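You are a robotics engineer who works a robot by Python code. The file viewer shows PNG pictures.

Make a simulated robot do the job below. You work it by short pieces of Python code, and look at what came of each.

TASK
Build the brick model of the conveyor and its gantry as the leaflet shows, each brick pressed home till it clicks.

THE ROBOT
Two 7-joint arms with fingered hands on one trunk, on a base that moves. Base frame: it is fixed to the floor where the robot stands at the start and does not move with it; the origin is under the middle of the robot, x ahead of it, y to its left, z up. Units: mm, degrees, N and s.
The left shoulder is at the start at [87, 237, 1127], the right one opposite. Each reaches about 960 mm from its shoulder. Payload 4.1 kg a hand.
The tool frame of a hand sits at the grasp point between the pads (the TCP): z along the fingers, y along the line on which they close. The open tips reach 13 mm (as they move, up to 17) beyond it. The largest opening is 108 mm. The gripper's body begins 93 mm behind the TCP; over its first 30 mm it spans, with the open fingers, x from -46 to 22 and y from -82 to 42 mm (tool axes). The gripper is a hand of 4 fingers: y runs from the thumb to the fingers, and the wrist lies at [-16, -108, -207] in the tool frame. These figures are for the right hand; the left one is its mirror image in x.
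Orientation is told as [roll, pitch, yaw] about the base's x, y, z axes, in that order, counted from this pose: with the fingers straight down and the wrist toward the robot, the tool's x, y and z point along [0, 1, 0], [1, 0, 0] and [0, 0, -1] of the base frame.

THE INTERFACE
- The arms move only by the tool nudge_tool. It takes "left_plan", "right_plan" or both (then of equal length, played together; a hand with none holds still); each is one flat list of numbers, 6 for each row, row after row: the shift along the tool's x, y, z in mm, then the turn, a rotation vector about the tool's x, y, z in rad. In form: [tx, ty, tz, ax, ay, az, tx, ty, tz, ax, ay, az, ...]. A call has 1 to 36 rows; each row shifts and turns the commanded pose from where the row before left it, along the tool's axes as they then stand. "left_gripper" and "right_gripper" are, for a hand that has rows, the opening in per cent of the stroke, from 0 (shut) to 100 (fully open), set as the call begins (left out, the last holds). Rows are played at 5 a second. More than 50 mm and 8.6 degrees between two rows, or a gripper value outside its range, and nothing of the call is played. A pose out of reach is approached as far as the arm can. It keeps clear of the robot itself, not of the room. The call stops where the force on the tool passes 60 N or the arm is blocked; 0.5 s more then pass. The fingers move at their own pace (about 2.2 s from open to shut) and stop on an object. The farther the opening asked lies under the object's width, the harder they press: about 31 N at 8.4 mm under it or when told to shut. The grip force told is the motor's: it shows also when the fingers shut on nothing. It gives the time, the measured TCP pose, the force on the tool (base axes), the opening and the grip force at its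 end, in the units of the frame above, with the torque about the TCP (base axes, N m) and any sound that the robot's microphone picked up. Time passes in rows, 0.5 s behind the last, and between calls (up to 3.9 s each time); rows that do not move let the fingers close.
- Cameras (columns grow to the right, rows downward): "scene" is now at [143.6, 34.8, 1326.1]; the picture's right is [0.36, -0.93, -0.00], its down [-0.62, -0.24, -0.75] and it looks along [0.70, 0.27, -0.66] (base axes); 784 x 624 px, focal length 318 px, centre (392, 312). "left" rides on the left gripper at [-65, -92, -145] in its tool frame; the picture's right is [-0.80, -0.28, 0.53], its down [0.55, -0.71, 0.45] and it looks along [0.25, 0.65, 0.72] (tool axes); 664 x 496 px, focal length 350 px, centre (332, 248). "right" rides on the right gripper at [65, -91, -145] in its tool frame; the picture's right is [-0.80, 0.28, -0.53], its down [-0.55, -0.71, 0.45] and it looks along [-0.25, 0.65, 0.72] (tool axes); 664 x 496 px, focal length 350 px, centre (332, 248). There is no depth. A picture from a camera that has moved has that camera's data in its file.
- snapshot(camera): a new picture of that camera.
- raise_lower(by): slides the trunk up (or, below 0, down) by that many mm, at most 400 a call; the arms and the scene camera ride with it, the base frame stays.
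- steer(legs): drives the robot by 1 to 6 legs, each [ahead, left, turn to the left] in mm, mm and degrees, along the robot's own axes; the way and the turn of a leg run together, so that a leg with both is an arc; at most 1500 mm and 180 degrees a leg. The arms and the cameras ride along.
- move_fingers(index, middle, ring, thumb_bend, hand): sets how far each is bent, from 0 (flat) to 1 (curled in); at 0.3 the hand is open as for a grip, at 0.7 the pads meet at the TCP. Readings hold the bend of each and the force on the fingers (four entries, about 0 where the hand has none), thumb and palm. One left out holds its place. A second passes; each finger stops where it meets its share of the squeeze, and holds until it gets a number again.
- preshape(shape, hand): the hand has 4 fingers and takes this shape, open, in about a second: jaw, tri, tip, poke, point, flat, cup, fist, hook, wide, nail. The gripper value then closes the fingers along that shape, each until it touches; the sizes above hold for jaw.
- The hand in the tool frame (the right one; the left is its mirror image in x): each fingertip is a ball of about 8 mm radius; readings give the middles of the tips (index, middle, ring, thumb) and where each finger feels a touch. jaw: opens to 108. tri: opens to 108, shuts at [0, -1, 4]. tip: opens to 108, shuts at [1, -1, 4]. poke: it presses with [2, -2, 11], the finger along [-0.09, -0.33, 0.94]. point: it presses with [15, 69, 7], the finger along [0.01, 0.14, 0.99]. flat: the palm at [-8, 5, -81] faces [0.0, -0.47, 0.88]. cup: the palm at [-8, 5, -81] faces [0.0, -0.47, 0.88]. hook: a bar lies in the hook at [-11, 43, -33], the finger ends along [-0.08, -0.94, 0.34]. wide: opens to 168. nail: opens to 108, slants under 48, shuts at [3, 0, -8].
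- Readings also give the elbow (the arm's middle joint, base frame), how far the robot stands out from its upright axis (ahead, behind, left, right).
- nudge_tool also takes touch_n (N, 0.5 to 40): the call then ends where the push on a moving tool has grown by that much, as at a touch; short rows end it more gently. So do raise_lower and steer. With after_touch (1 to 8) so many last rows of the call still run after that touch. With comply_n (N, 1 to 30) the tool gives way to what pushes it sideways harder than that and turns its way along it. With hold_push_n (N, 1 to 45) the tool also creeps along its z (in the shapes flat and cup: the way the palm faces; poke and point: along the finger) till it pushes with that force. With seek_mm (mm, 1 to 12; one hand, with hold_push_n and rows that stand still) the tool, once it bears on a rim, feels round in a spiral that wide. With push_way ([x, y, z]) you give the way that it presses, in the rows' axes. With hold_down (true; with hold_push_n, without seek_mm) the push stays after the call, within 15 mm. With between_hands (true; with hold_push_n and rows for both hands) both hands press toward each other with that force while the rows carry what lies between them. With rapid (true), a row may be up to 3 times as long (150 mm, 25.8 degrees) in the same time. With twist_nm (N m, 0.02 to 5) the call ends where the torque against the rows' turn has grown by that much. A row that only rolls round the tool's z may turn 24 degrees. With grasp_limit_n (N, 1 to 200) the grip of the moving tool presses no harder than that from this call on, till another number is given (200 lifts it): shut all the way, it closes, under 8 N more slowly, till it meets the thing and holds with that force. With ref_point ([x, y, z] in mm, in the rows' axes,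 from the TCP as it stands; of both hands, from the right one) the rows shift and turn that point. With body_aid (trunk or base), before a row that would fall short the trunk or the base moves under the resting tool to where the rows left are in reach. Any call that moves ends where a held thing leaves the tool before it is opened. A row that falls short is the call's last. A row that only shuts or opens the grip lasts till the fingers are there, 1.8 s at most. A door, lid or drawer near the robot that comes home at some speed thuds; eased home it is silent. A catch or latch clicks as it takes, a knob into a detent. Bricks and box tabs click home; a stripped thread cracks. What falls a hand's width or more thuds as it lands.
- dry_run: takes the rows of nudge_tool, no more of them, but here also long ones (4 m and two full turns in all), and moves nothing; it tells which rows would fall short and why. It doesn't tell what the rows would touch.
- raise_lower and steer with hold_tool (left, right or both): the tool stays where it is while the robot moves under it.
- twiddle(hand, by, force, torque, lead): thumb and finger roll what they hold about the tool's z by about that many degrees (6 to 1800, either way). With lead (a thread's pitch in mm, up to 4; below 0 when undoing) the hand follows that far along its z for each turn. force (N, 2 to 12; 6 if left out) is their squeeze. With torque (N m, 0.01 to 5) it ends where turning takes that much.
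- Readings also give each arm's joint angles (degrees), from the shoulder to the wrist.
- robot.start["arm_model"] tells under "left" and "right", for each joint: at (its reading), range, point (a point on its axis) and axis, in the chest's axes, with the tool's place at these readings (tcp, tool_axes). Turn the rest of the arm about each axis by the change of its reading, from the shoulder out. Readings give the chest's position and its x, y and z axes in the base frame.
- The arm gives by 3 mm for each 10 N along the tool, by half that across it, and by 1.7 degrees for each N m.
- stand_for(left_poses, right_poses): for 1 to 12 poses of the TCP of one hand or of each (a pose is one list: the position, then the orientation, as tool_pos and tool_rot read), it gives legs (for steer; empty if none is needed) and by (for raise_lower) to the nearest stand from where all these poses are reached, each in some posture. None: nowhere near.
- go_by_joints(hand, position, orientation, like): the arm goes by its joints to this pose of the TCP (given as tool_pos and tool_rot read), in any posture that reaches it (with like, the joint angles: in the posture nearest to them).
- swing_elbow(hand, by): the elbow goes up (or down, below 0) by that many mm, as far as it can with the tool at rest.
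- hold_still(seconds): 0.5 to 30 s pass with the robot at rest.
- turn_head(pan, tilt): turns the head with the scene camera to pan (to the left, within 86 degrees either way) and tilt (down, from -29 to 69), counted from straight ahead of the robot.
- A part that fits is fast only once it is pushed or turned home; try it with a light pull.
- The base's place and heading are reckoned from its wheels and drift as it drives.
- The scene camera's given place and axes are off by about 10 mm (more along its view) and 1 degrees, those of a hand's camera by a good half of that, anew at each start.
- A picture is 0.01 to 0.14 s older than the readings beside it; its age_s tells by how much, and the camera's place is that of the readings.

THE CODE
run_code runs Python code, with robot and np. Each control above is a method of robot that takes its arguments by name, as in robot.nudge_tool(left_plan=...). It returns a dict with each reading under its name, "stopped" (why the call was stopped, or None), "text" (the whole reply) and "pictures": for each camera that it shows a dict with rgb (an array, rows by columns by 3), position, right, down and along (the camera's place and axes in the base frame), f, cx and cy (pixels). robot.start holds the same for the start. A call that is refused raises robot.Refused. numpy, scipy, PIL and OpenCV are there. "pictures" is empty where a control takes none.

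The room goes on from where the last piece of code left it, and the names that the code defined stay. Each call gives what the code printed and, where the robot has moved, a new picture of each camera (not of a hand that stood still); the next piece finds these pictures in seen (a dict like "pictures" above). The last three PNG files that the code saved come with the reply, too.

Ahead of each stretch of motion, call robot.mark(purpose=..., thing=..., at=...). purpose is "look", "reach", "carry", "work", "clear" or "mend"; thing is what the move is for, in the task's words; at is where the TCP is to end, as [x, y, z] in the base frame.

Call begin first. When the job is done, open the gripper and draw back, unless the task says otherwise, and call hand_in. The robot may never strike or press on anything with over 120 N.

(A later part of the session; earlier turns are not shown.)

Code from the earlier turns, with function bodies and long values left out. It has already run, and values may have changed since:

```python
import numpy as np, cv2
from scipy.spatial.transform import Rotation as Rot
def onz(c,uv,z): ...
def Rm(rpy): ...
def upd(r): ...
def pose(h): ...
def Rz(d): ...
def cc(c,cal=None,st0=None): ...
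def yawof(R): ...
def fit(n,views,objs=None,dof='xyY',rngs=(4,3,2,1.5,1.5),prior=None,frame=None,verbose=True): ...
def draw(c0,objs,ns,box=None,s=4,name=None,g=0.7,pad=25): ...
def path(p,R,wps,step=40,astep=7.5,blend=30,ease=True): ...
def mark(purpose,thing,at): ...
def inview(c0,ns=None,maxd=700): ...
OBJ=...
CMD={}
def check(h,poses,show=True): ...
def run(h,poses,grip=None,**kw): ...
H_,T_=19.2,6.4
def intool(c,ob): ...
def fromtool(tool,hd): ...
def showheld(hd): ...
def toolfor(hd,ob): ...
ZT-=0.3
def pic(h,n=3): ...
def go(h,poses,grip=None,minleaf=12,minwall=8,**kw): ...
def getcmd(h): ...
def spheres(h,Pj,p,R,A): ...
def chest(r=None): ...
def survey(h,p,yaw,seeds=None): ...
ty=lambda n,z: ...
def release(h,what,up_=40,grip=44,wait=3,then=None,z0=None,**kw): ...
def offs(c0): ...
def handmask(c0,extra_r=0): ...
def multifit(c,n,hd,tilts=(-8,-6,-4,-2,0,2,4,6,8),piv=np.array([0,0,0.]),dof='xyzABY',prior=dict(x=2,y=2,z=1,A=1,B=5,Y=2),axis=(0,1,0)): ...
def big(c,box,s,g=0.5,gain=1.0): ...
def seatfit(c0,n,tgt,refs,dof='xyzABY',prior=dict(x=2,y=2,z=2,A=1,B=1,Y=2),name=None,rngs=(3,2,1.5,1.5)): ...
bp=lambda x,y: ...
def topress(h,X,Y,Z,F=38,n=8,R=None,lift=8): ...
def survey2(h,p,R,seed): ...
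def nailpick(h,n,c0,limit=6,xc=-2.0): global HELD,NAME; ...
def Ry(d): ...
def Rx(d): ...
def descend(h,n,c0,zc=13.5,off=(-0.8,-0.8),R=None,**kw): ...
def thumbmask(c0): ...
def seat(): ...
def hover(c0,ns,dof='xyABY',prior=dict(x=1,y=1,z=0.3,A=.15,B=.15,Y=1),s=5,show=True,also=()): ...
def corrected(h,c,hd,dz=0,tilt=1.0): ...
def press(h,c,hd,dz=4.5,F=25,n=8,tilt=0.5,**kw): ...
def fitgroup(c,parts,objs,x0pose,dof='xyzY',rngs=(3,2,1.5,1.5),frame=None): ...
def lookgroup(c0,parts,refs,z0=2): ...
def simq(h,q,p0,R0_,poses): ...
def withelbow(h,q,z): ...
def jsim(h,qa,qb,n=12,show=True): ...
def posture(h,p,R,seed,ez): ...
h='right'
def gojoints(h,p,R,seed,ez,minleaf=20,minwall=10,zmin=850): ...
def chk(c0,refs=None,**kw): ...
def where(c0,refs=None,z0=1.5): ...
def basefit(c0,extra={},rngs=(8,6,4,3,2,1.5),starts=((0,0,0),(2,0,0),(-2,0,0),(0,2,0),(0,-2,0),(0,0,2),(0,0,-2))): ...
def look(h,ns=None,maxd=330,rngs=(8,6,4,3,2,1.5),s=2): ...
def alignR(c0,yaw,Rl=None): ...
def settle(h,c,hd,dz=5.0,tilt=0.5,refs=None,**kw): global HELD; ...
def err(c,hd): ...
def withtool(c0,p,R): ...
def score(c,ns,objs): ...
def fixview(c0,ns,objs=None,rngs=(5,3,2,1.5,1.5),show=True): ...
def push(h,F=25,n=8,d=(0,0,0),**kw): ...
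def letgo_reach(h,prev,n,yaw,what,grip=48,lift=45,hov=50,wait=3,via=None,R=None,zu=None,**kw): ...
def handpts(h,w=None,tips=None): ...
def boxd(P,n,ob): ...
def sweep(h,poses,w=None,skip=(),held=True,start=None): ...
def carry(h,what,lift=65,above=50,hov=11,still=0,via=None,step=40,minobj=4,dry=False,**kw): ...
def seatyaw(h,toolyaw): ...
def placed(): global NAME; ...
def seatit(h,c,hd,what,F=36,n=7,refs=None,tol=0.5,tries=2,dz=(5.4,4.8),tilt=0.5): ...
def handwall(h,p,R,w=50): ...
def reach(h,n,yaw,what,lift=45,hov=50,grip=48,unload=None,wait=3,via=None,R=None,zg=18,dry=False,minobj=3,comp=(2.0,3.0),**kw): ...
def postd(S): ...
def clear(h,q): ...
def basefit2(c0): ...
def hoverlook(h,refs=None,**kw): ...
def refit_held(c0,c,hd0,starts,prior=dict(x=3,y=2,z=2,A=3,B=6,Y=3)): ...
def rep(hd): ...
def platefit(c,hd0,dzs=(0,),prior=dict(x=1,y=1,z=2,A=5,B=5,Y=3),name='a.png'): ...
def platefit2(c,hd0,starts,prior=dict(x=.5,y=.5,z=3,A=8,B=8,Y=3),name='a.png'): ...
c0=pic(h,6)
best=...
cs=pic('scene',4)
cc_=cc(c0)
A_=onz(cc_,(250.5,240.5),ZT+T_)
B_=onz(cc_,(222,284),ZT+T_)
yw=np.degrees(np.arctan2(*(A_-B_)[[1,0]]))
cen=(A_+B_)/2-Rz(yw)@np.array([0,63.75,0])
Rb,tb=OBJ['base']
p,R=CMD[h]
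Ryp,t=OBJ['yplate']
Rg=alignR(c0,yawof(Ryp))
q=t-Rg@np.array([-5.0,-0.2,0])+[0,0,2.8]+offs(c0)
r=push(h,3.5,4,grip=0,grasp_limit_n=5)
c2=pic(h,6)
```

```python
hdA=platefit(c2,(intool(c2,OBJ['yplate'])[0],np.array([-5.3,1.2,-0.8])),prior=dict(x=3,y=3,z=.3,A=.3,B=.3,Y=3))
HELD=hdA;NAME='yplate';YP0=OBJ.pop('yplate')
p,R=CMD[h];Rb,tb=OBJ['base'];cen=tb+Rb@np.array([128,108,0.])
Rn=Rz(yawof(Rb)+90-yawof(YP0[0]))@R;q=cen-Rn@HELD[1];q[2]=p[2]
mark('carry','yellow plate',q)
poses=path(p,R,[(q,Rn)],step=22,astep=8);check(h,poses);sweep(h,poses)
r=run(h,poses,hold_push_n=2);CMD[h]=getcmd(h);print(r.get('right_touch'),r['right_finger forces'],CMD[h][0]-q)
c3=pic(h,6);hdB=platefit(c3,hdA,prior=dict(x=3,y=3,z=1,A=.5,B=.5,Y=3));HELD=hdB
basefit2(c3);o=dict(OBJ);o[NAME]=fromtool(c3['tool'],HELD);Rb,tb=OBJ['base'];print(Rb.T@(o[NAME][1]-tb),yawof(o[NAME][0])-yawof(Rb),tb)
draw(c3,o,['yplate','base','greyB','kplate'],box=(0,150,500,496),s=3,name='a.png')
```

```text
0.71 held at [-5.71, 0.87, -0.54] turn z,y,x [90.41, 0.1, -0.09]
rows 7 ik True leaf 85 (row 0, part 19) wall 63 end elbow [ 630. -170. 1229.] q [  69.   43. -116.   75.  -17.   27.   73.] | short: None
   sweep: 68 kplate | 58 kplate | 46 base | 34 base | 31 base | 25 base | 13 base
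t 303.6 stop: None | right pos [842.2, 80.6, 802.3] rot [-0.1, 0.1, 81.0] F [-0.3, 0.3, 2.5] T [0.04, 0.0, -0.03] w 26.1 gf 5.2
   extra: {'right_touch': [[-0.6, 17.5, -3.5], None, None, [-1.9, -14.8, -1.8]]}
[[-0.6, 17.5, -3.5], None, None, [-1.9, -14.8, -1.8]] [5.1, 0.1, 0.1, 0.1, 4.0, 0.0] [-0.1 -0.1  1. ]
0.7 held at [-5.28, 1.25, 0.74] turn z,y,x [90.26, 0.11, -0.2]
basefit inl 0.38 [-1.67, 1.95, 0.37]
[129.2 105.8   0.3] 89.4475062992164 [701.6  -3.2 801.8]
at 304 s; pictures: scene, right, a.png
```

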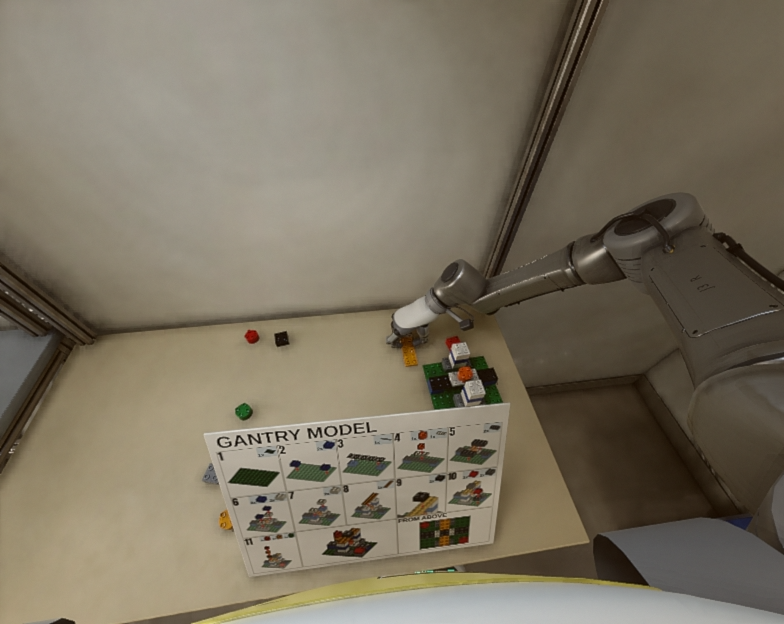

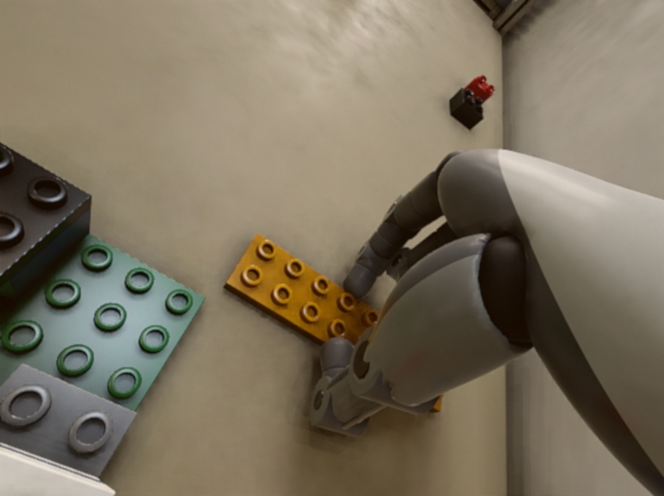

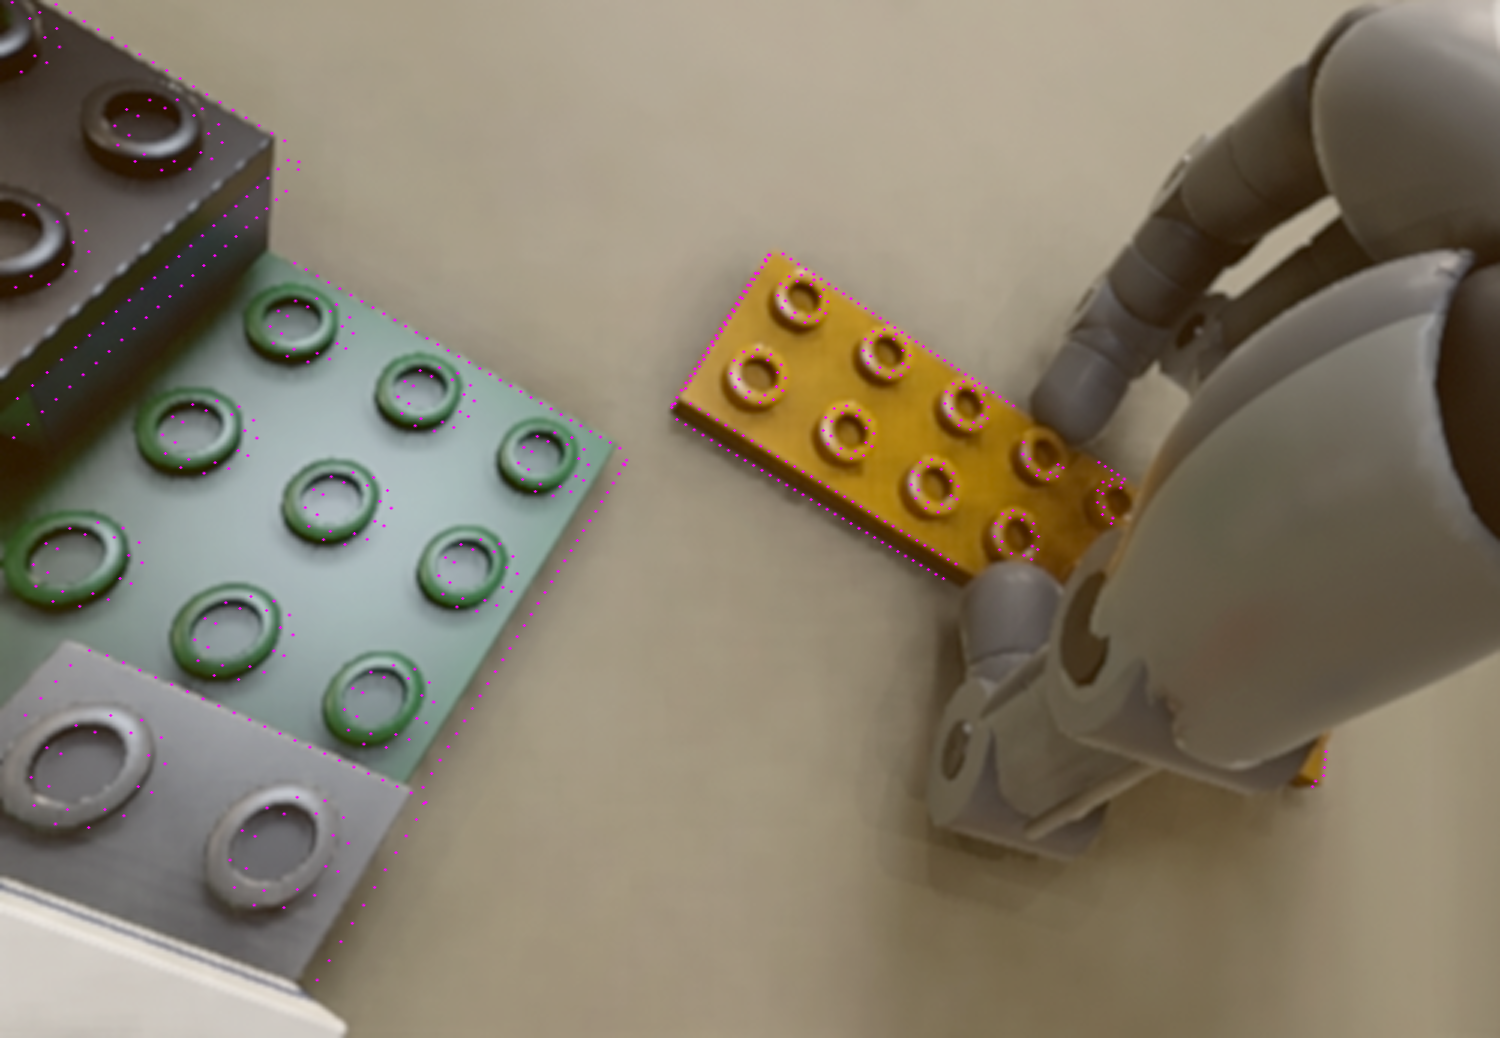

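```python
basefit(c3,extra={NAME:fromtool(c3['tool'],HELD)},starts=((-2,0,0),(-1.5,1,1),(-1.5,1,-1),(-3,2,0)))
Rb,tb=OBJ['base'];cur=fromtool(c3['tool'],HELD)[1];goal=tb+Rb@np.array([101,70,0.]);dxy=np.r_[(goal-cur)[:2],0];print(dxy)
r=push(h,4.5,2);print(r.get('right_touch'))
p,R=CMD[h];p=np.r_[p[:2],pose(h)[0][2]+0.5]
poses=[(p+dxy*f+[0,0,z],R@Ry(a)) for f,z,a in((0,8,4),(0.2,16,9),(0.65,17.5,10),(1,14.5,10),(1,8.0,10))]
mark('carry','yellow plate',poses[-1][0])
r=go(h,poses);print(r.get('right_touch'),r['right_finger forces'])
c4=pic(h,6);hdC=platefit2(c4,hdB,[(dz,b) for dz in(0,2) for b in(-8,-4,0)],prior=dict(x=2,y=2,z=3,A=8,B=8,Y=3))
o=fromtool(c4['tool'],hdC);print(Rb.T@(o[1]-tb),np.degrees(Rot.from_matrix(o[0]@(Rb@Rz(90)).T).as_rotvec()))
```

```text
basefit inl 0.62 [-1.49, -0.38, 0.82]
[-35.5 -30.    0. ]
t 304.2 stop: None | right pos [842.1, 80.6, 802.2] rot [-0.2, 0.2, 80.9] F [-1.5, 1.1, 3.9] T [0.04, 0.01, -0.03] w 26.0 gf 4.9
   extra: {'left_mean force': [-0.01, 0.26, -0.31], 'right_mean force': [0.81, 0.73, 3.08], 'right_touch': [[0.0, 16.2, -2.4], None, None, [-3.0, -15.3, -2.4]]}
HEARD None cmd moved [-0.1  0.  -1. ]
[[0.0, 16.2, -2.4], None, None, [-3.0, -15.3, -2.4]]
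rows 5 ik True leaf 173 (row 0, part 3) wall 39 end elbow [ 627. -180. 1246.] q [  71.   45. -121.   74.  -13.   36.   75.] | short: None
t 305.7 stop: None | right pos [805.0, 50.0, 811.1] rot [10.0, 0.2, 81.2] F [0.3, 0.6, -0.1] T [0.01, 0.0, -0.02] w 26.0 gf 5.1
   extra: {'right_touch': [[-1.7, 16.7, -1.2], None, None, [-3.5, -14.2, -1.7]]}
   real clear [184.   3.  46.] elbow [627.5, -183.7, 1248.7] q [71.3, 45.6, -121.3, 75.3, -13.3, 36.1, 75.2]
[[-1.7, 16.7, -1.2], None, None, [-3.5, -14.2, -1.7]] [6.4, 0.1, 0.0, 0.1, 4.2, 0.0]
0.73 held at [-5.5, 1.21, 1.33] turn z,y,x [89.71, -4.56, 3.07]
0.73 held at [-5.5, 1.23, 1.35] turn z,y,x [89.72, -4.57, 3.05]
0.73 held at [-5.5, 1.22, 1.35] turn z,y,x [89.71, -4.56, 3.06]
[102.5  68.5   7.3] [-2.3  5.8 -0.4]
at 306 s; pictures: scene, right, a.png
```

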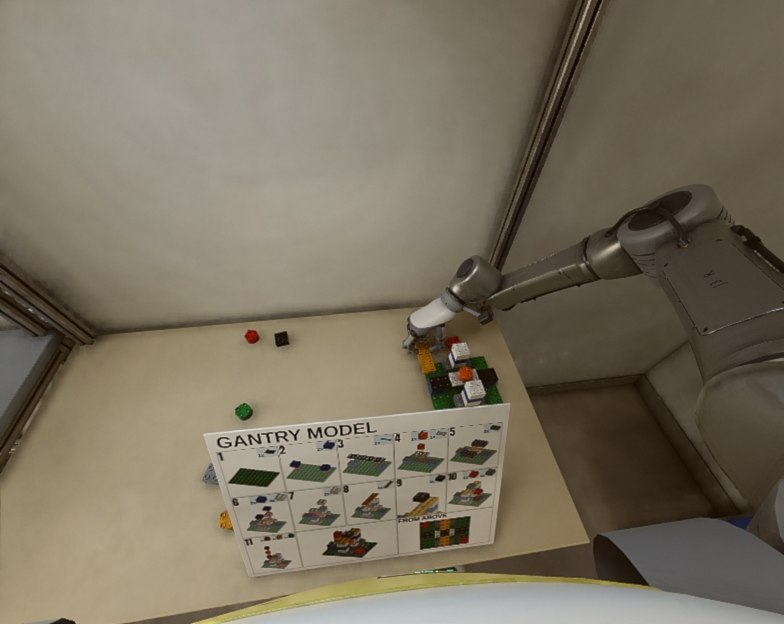

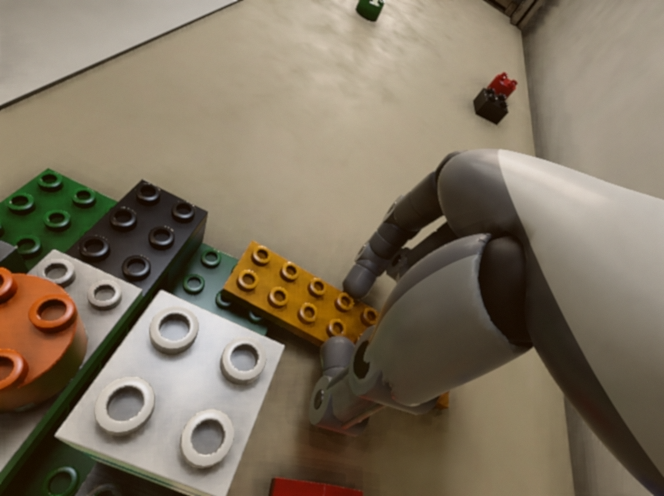

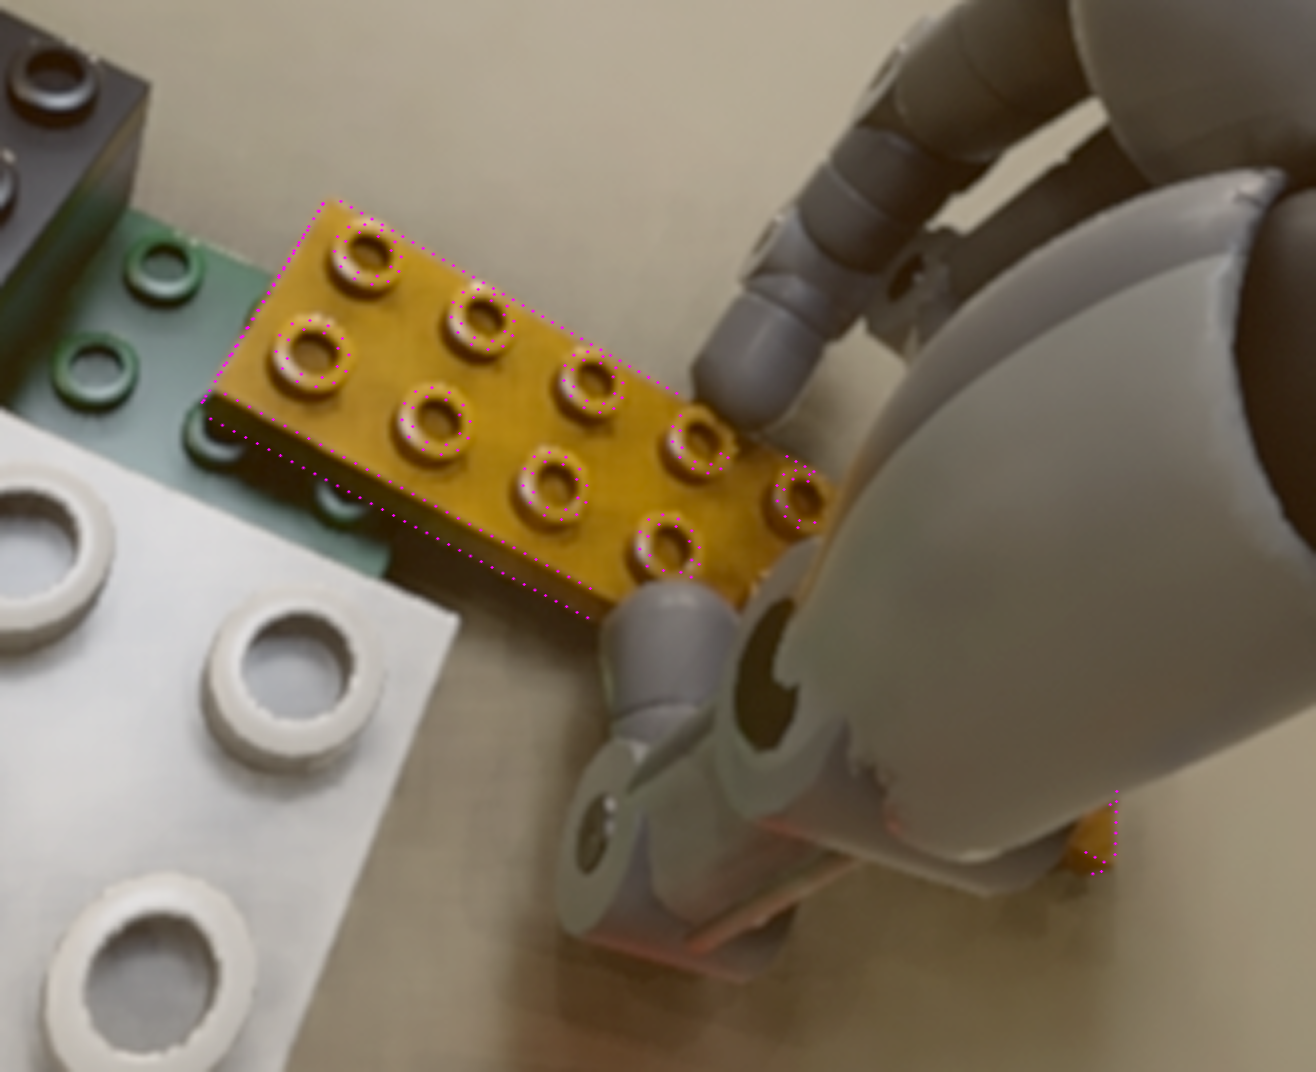

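```python
YPP=fromtool(c4['tool'],hdC);NAME=None
Rt_=Rz(yawof(YPP[0]))@Rx(5.9);OBJ['yplate']=(Rt_,np.r_[YPP[1][:2],ZT+6.6]);print(np.degrees(Rot.from_matrix(Rt_@(Rb@Rz(90)).T).as_rotvec()))
p,R=CMD[h];Rg=Rm([0,0,yawof(YPP[0])])@Ry(5.9);top=OBJ['yplate'][1]+Rt_[:,2]*41
mark('mend','yellow plate',top)
r=go(h,[(p,R)]*2+path(p,R,[(p+[0,0,16],R),(top,Rg)],step=16,blend=8),grip=44,grasp_limit_n=200)
r=upd(robot.preshape(shape='tri',hand='right'));print(r['right_fingertips'])
c0=pic(h,6);fit('yplate',[c0],dof='xyzABY',prior=dict(x=3,y=3,z=.7,A=2,B=2,Y=3));showheld(intool(c0,OBJ['yplate']));print(offs(c0))
draw(c0,OBJ,['yplate'],s=4,name='a.png',pad=60)
```

```text
[ 0.8  5.8 -0.3]
rows 6 ik True leaf 183 (row 0, part 3) wall 44 end elbow [ 623. -193. 1278.] q [  75.   49. -121.   80.  -15.   33.   76.] | short: None
t 308.4 stop: None | right pos [814.9, 50.0, 849.8] rot [6.0, 0.2, 82.0] F [-0.6, -0.7, 0.2] T [-0.02, 0.02, 0.01] w 47.0 gf 0.0
   real clear [190.  19.  45.] elbow [620.0, -193.9, 1280.0] q [75.2, 49.1, -120.8, 80.9, -15.7, 33.2, 76.1]
[[8.4, 56.7, 4.7], [-9.3, 58.2, 5.5], [-26.5, -8.1, -59.9], [-7.5, -60.0, 1.0]]
yplate moved {'x': -2.32, 'y': 2.31, 'z': -1.09, 'A': -0.49, 'B': -0.05, 'Y': 0.06} at [808.68, 52.47, 807.28] yaw 81.9 inl 0.63 n 413
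held at [1.81, 1.03, 42.01] turn z,y,x [90.1, -0.19, 0.33]
[ 0.4 -0.7 -0.1]
at 309 s; pictures: scene, right, a.png
```

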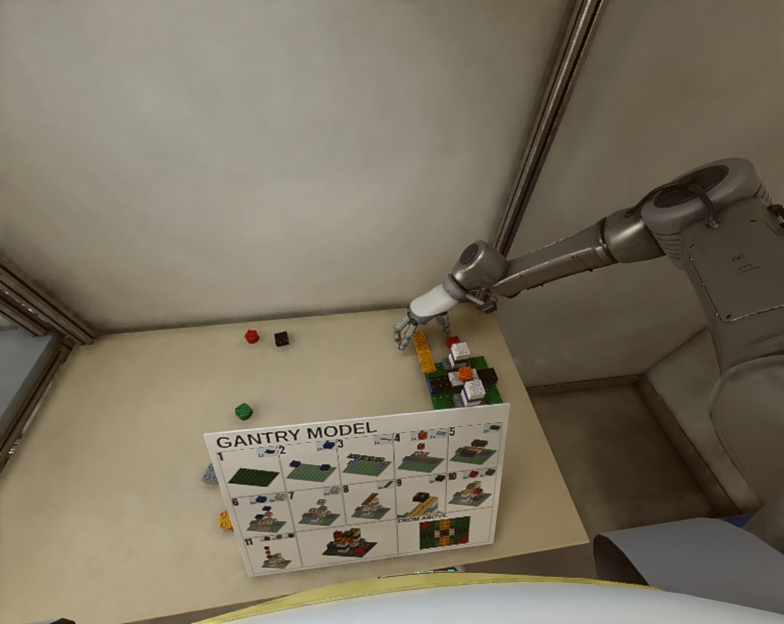

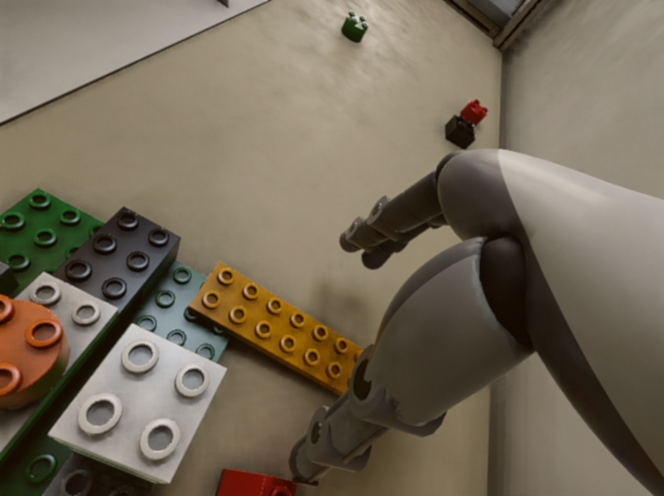

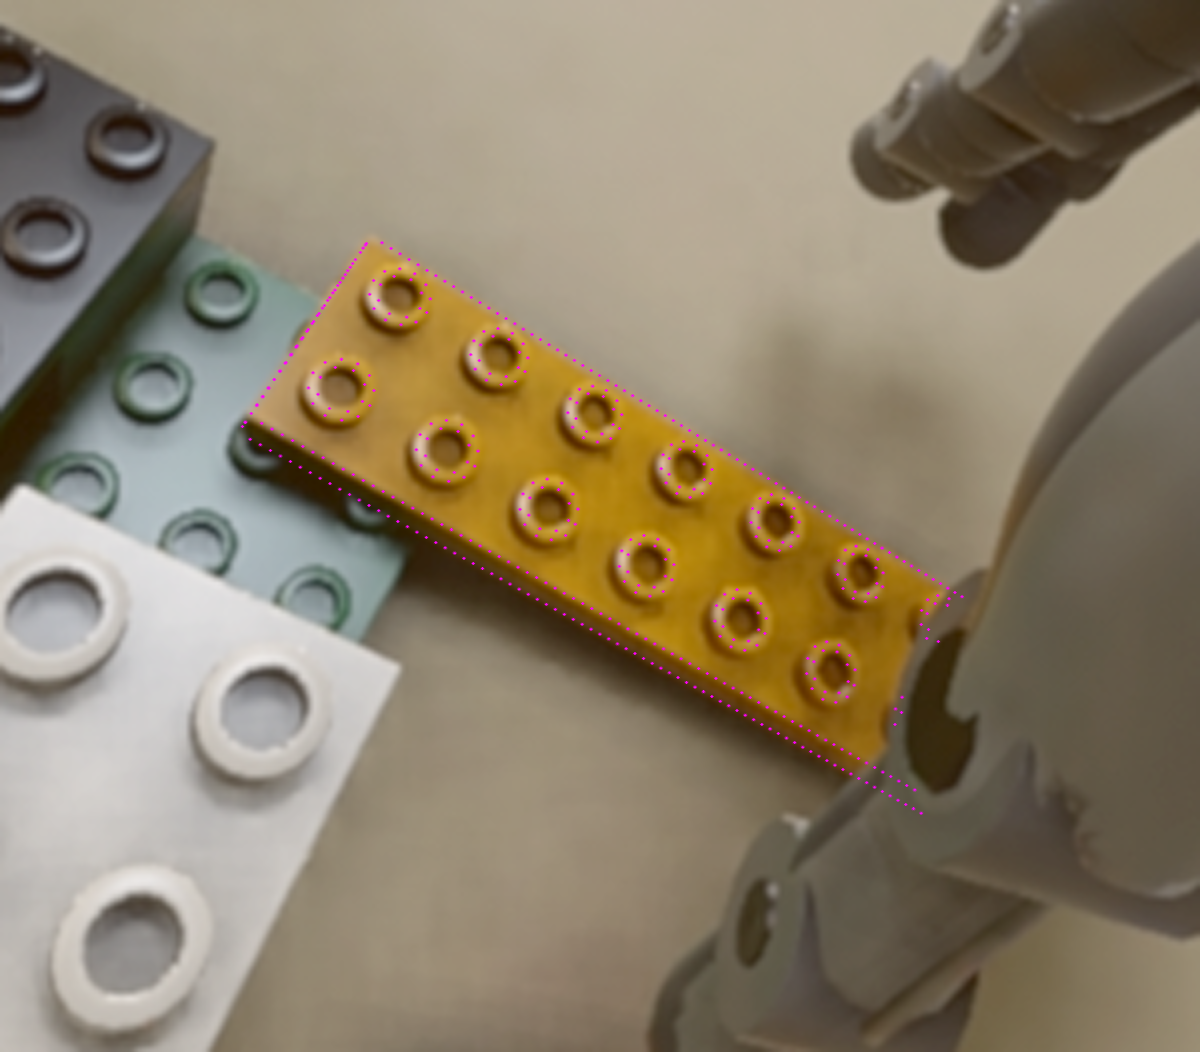

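```python
hd=intool(c0,OBJ['yplate']);p,R=CMD[h];q=p+R@(hd[1]-[-0.6,-0.6,10.0])
mark('reach','yellow plate',q)
r=go(h,[(p,R)]*2+path(p,R,[(q,R)],step=8),grip=40);print(r['right_fingertips'],r.get('right_touch'))
r=push(h,2.5,3);print(r.get('right_touch'))
c1=pic(h,6);fit('yplate',[c1],dof='xyzABY',prior=dict(x=3,y=3,z=2,A=1,B=1,Y=3));showheld(intool(c1,OBJ['yplate']))
draw(c1,OBJ,['yplate'],s=4,name='a.png',pad=60)
```

```text
rows 8 ik True leaf 189 (row 7, part 3) wall 44 end elbow [ 622. -188. 1253.] q [  71.   47. -120.   78.  -15.   33.   74.] | short: None
t 312.6 stop: None | right pos [808.4, 52.1, 818.6] rot [6.0, 0.2, 81.9] F [0.4, -0.1, 0.5] T [-0.03, 0.05, 0.02] w 41.1 gf 0.0
   real clear [191.   3.  54.] elbow [620.5, -188.4, 1254.9] q [71.7, 47.2, -120.1, 78.6, -15.4, 32.1, 74.1]
[[8.6, 28.7, 5.2], [-10.7, 29.5, 4.0], [-26.4, -7.7, -60.3], [-2.2, -30.8, 2.9]] None
t 313.6 stop: None | right pos [808.9, 52.5, 816.1] rot [6.0, 0.2, 81.9] F [-0.8, -0.5, 0.1] T [0.0, -0.03, -0.05] w 41.1 gf 0.0
   extra: {'left_mean force': [0.0, -0.07, -0.02], 'right_mean force': [-0.27, -0.04, -0.09]}
HEARD None cmd moved [-0.4  0.2 -2.4]
None
yplate moved {'x': 1.94, 'y': -1.72, 'z': 0.12, 'A': -0.32, 'B': 0.11, 'Y': 0.09} at [810.61, 50.73, 807.4] yaw 82.0 inl 0.68 n 343
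held at [-2.03, -0.6, 7.71] turn z,y,x [90.0, -0.06, 0.64]
at 314 s; pictures: scene, right, a.png
```

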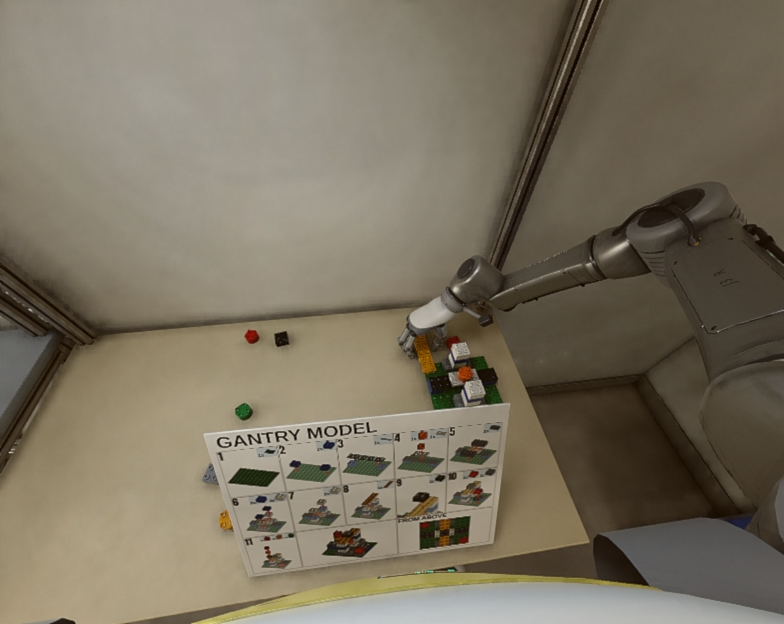

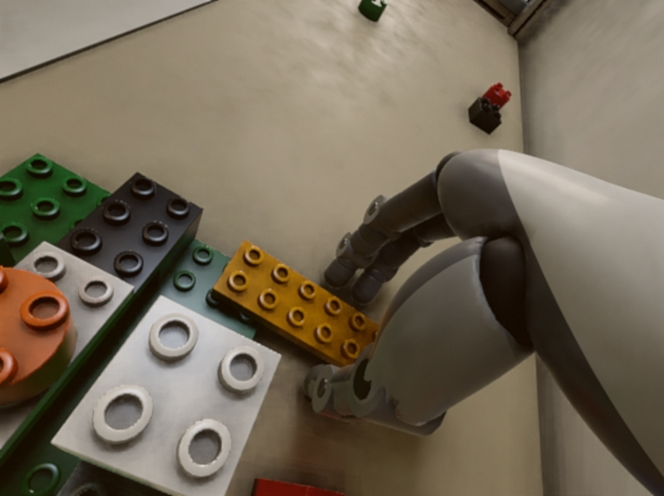

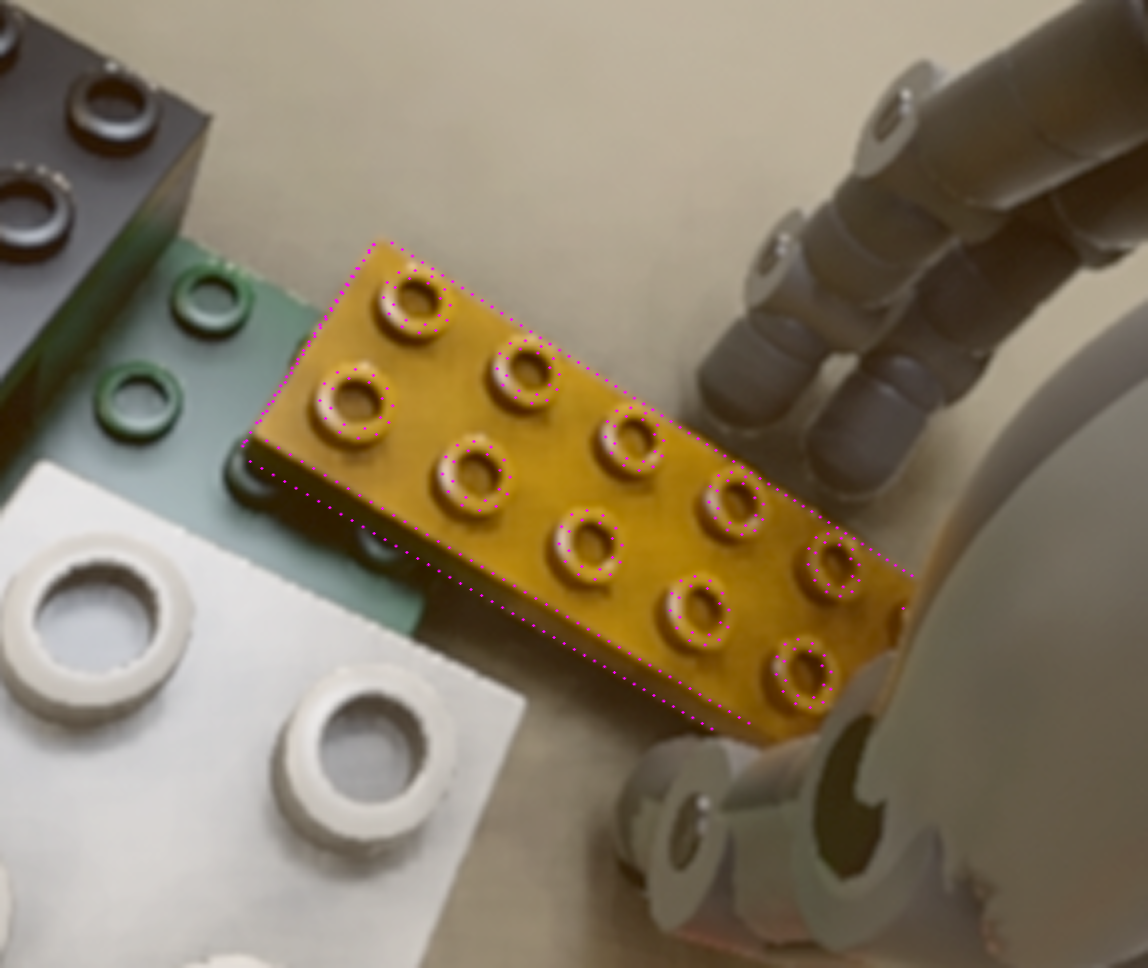

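```python
p,R=CMD[h];r=run(h,[(p-[0,0,1.2],R)]*4,grip=0,grasp_limit_n=15);print(r.get('right_touch'),r['right_finger forces'],r['right_fingertips'])
c2=pic(h,6);hdA=platefit(c2,intool(c2,OBJ['yplate']),prior=dict(x=3,y=3,z=2,A=3,B=2,Y=3))
```

```text
t 314.9 stop: None | right pos [809.8, 51.6, 814.4] rot [6.0, 0.2, 81.9] F [-0.6, -0.2, -0.2] T [0.01, -0.06, 0.0] w 27.8 gf 15.4
   extra: {'left_mean force': [-0.29, 0.2, -0.16], 'right_mean force': [0.0, 0.13, 0.21], 'right_touch': [[9.1, 16.0, 4.0], [-9.0, 15.6, 3.7], None, [-0.8, -16.3, 2.8]]}
[[9.1, 16.0, 4.0], [-9.0, 15.6, 3.7], None, [-0.8, -16.3, 2.8]] [7.2, 6.4, 0.0, 0.0, 13.7, 0.1] [[9.1, 20.9, 4.1], [-8.7, 21.9, 3.5], [-27.2, -7.1, -62.9], [-1.1, -20.4, 2.9]]
0.7 held at [-1.53, 0.81, 5.95] turn z,y,x [89.75, -0.1, 1.68]
at 315 s; pictures: scene, right, a.png
```

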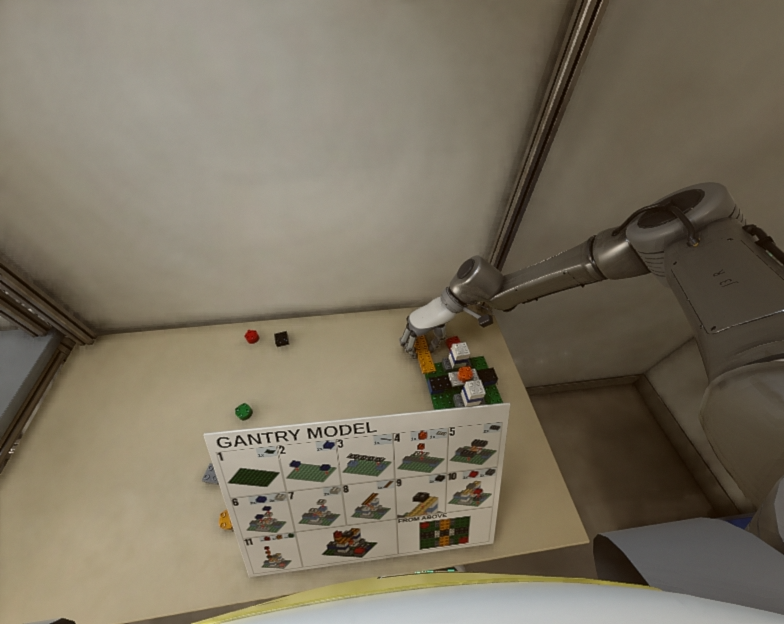

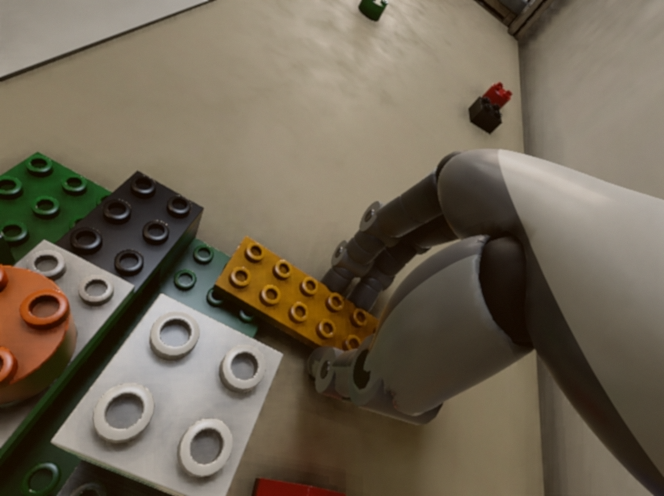

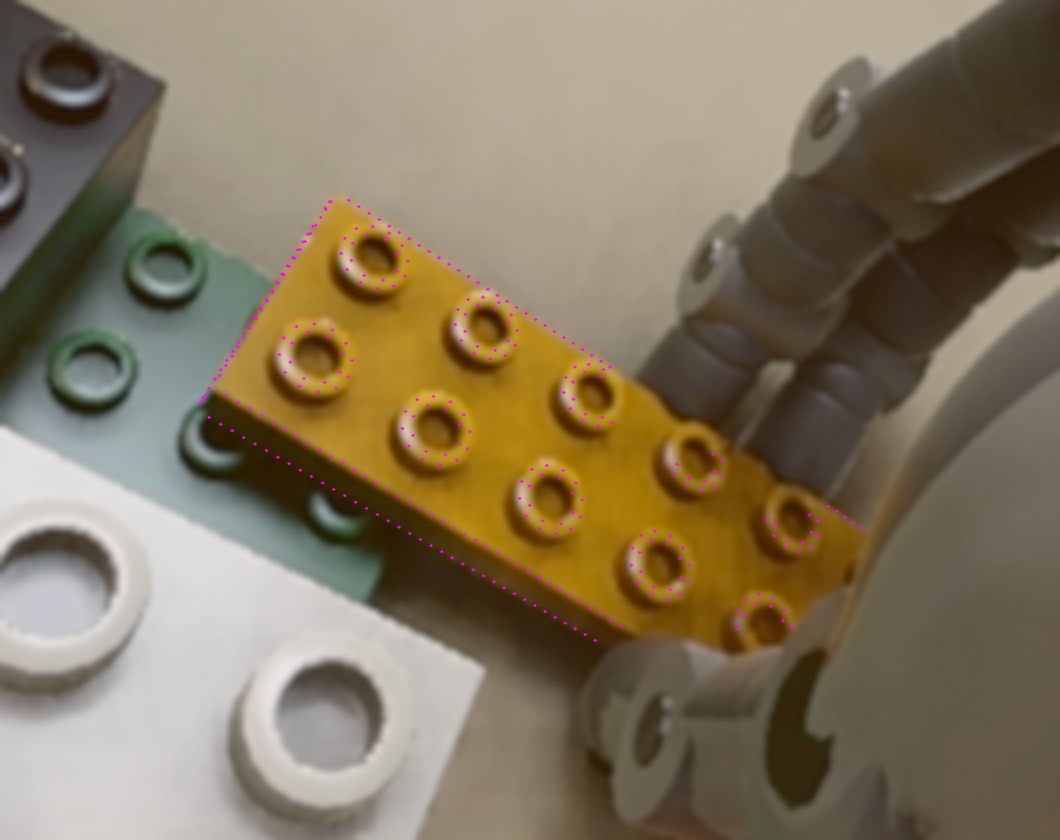

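```python
HELD=hdA;NAME='yplate';del OBJ['yplate']
TGT=(0,0,4*H_,seatyaw(h,81));print(TGT)
r=carry(h,'yellow plate',lift=100,above=25,hov=11,step=34,minobj=0.5);print(r['right_finger forces'])
c,hd=hoverlook(h,prior=dict(x=1,y=1,z=1,A=2,B=2,Y=2))
```

```text
(0, 0, 76.8, 90)
target [698.4  -4.4 890.8] [ 0.1 -1.7 81.9]
   sweep: 4 base | 22 base | 32 whiteD | 35 whiteD | 19 whiteD | 13 whiteD | 13 whiteD | 17 whiteD | 7 whiteA
rows 9 ik True leaf 126 (row 7, part 19) wall 48 end elbow [ 513. -279. 1335.] q [  75.   71. -122.  107.  -25.   23.   71.] | short: None
t 317.9 stop: None | right pos [697.9, -4.3, 902.3] rot [0.5, -1.5, 81.8] F [-0.5, 0.4, 0.3] T [-0.05, -0.02, 0.0] w 26.6 gf 14.9
   extra: {'right_touch': [[9.1, 15.9, 3.8], [-9.6, 16.1, 4.9], None, [-0.8, -14.8, 2.4]]}
   real clear [126.  19. 150.] elbow [512.7, -281.5, 1336.4] q [74.9, 71.7, -121.7, 107.3, -25.9, 22.7, 72.5]
[7.2, 6.5, 0.0, 0.1, 13.4, 0.0]
basefit inl 0.66 [1.85, -2.35, -0.4]
base moved [0.02, 0.72, 0.0] turn 0.07 now [701.9  -5.2 801.8] -8.19
view [np.float64(0.47), np.float64(0.48), np.float64(0.47), np.float64(0.47), np.float64(0.48)] [697.98, -4.81, 902.52] [0.48, -1.59, 81.69] - meas [0.08, -0.51, 0.22] - cmd [-0.45, -0.44, 0.72]
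yplate moved {'x': -0.3, 'y': -0.17, 'z': 0.25, 'A': 0.02, 'B': -0.41, 'Y': 0.32} at [699.87, -4.27, 896.33] yaw 81.6 inl 0.72 n 325
held at [-1.85, 0.64, 6.2] turn z,y,x [90.07, -0.5, 1.7]
piece - seat (model axes): [-2.18, 0.67, 11.45] turn [-0.11, -0.02, -0.18]
   z free: [-2.18, 0.69, 11.43]
at 318 s; pictures: scene, right, a.png
```

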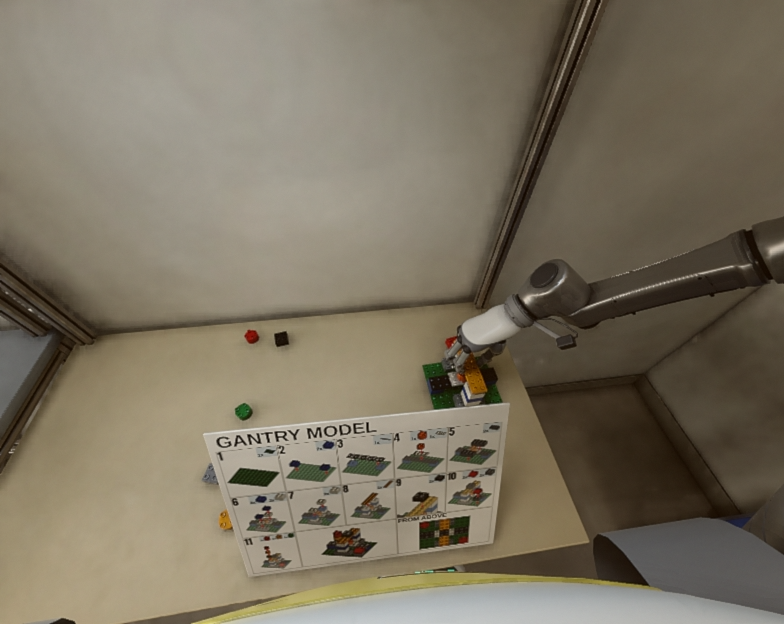

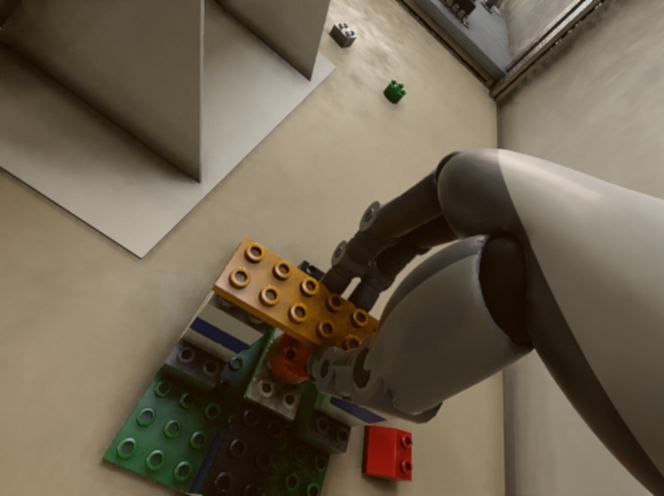

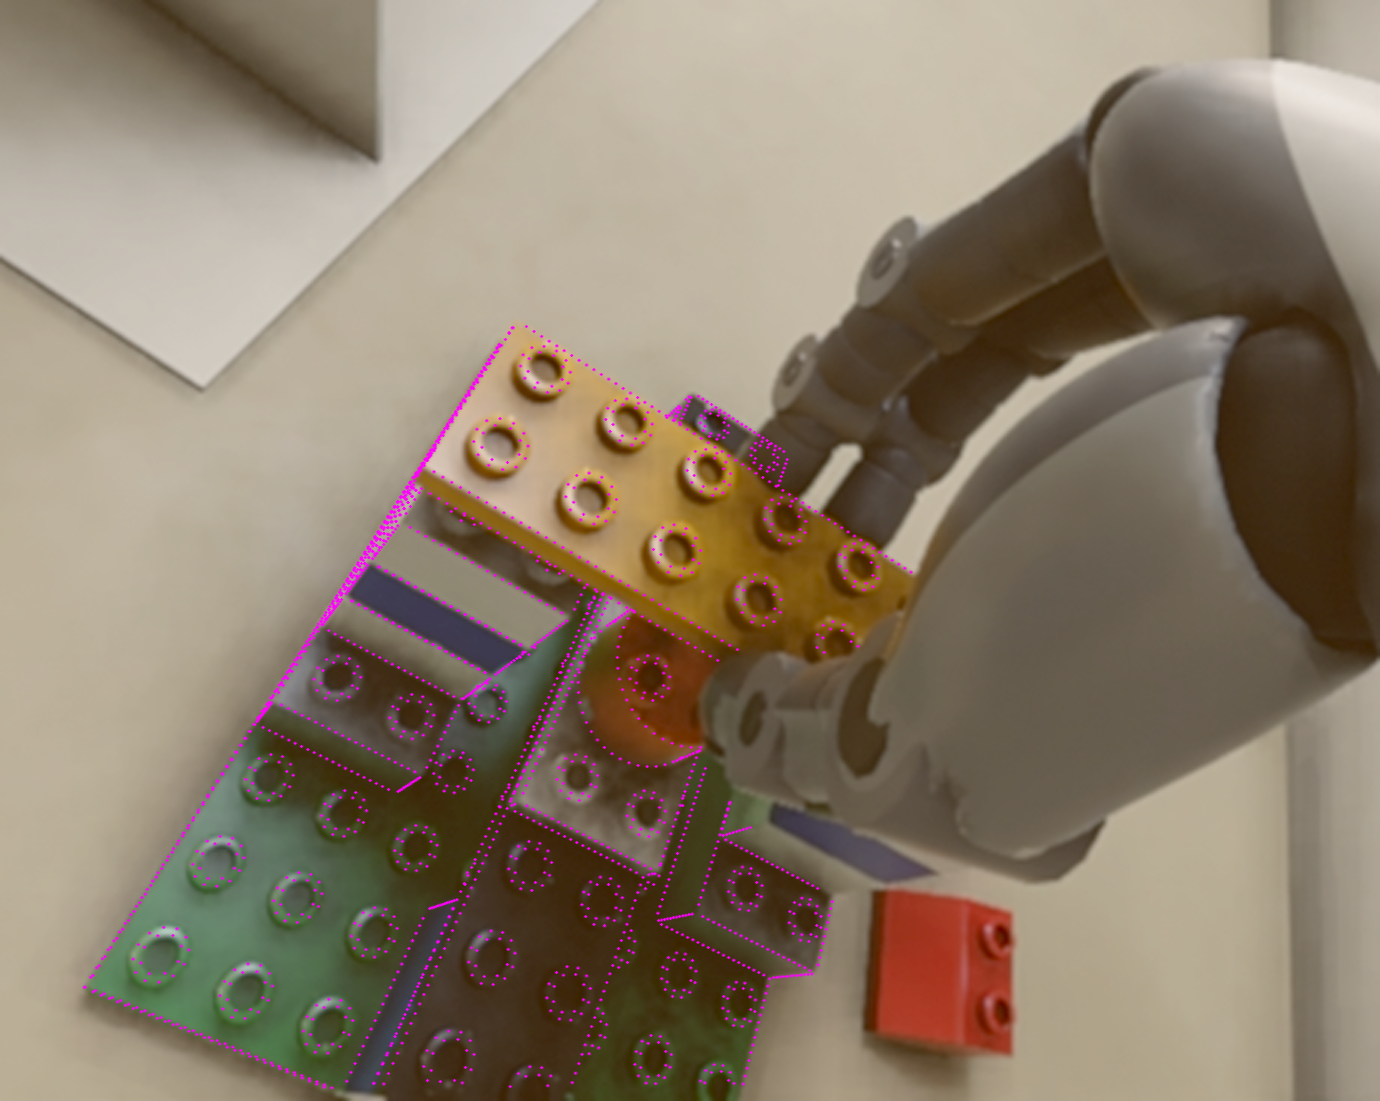

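```python
mark('work','yellow plate',toolfor(hd,seat())[0])
PP=dict(prior=dict(x=1,y=1,z=1,A=1,B=1,Y=2))
c,hd=settle(h,c,hd,5.3,**PP)
```

```text
t 318.6 stop: None | right pos [700.8, -6.4, 895.9] rot [0.2, -1.7, 81.9] F [0.7, 0.8, 1.0] T [-0.04, 0.02, 0.04] w 26.6 gf 15.3
   extra: {'right_touch': [[9.1, 16.2, 3.6], [-10.6, 16.2, 4.1], None, [-0.8, -15.0, 2.7]]}
view [np.float64(0.46), np.float64(0.47), np.float64(0.47), np.float64(0.47), np.float64(0.47)] [700.77, -6.24, 896.27] [0.47, -1.7, 81.78] - meas [-0.03, 0.16, 0.37] - cmd [0.27, -0.88, 0.62]
yplate moved {'x': 0.0, 'y': 0.04, 'z': 0.06, 'A': -0.05, 'B': 0.13, 'Y': -0.09} at [702.66, -5.64, 890.02] yaw 81.8 inl 0.69 n 324
held at [-1.84, 0.68, 6.26] turn z,y,x [89.99, -0.37, 1.64]
piece - seat (model axes): [0.77, -0.29, 5.15] turn [0.06, 0.1, -0.01]
   z free: [0.78, -0.26, 5.1]
at 319 s; pictures: scene, right, a.png
```

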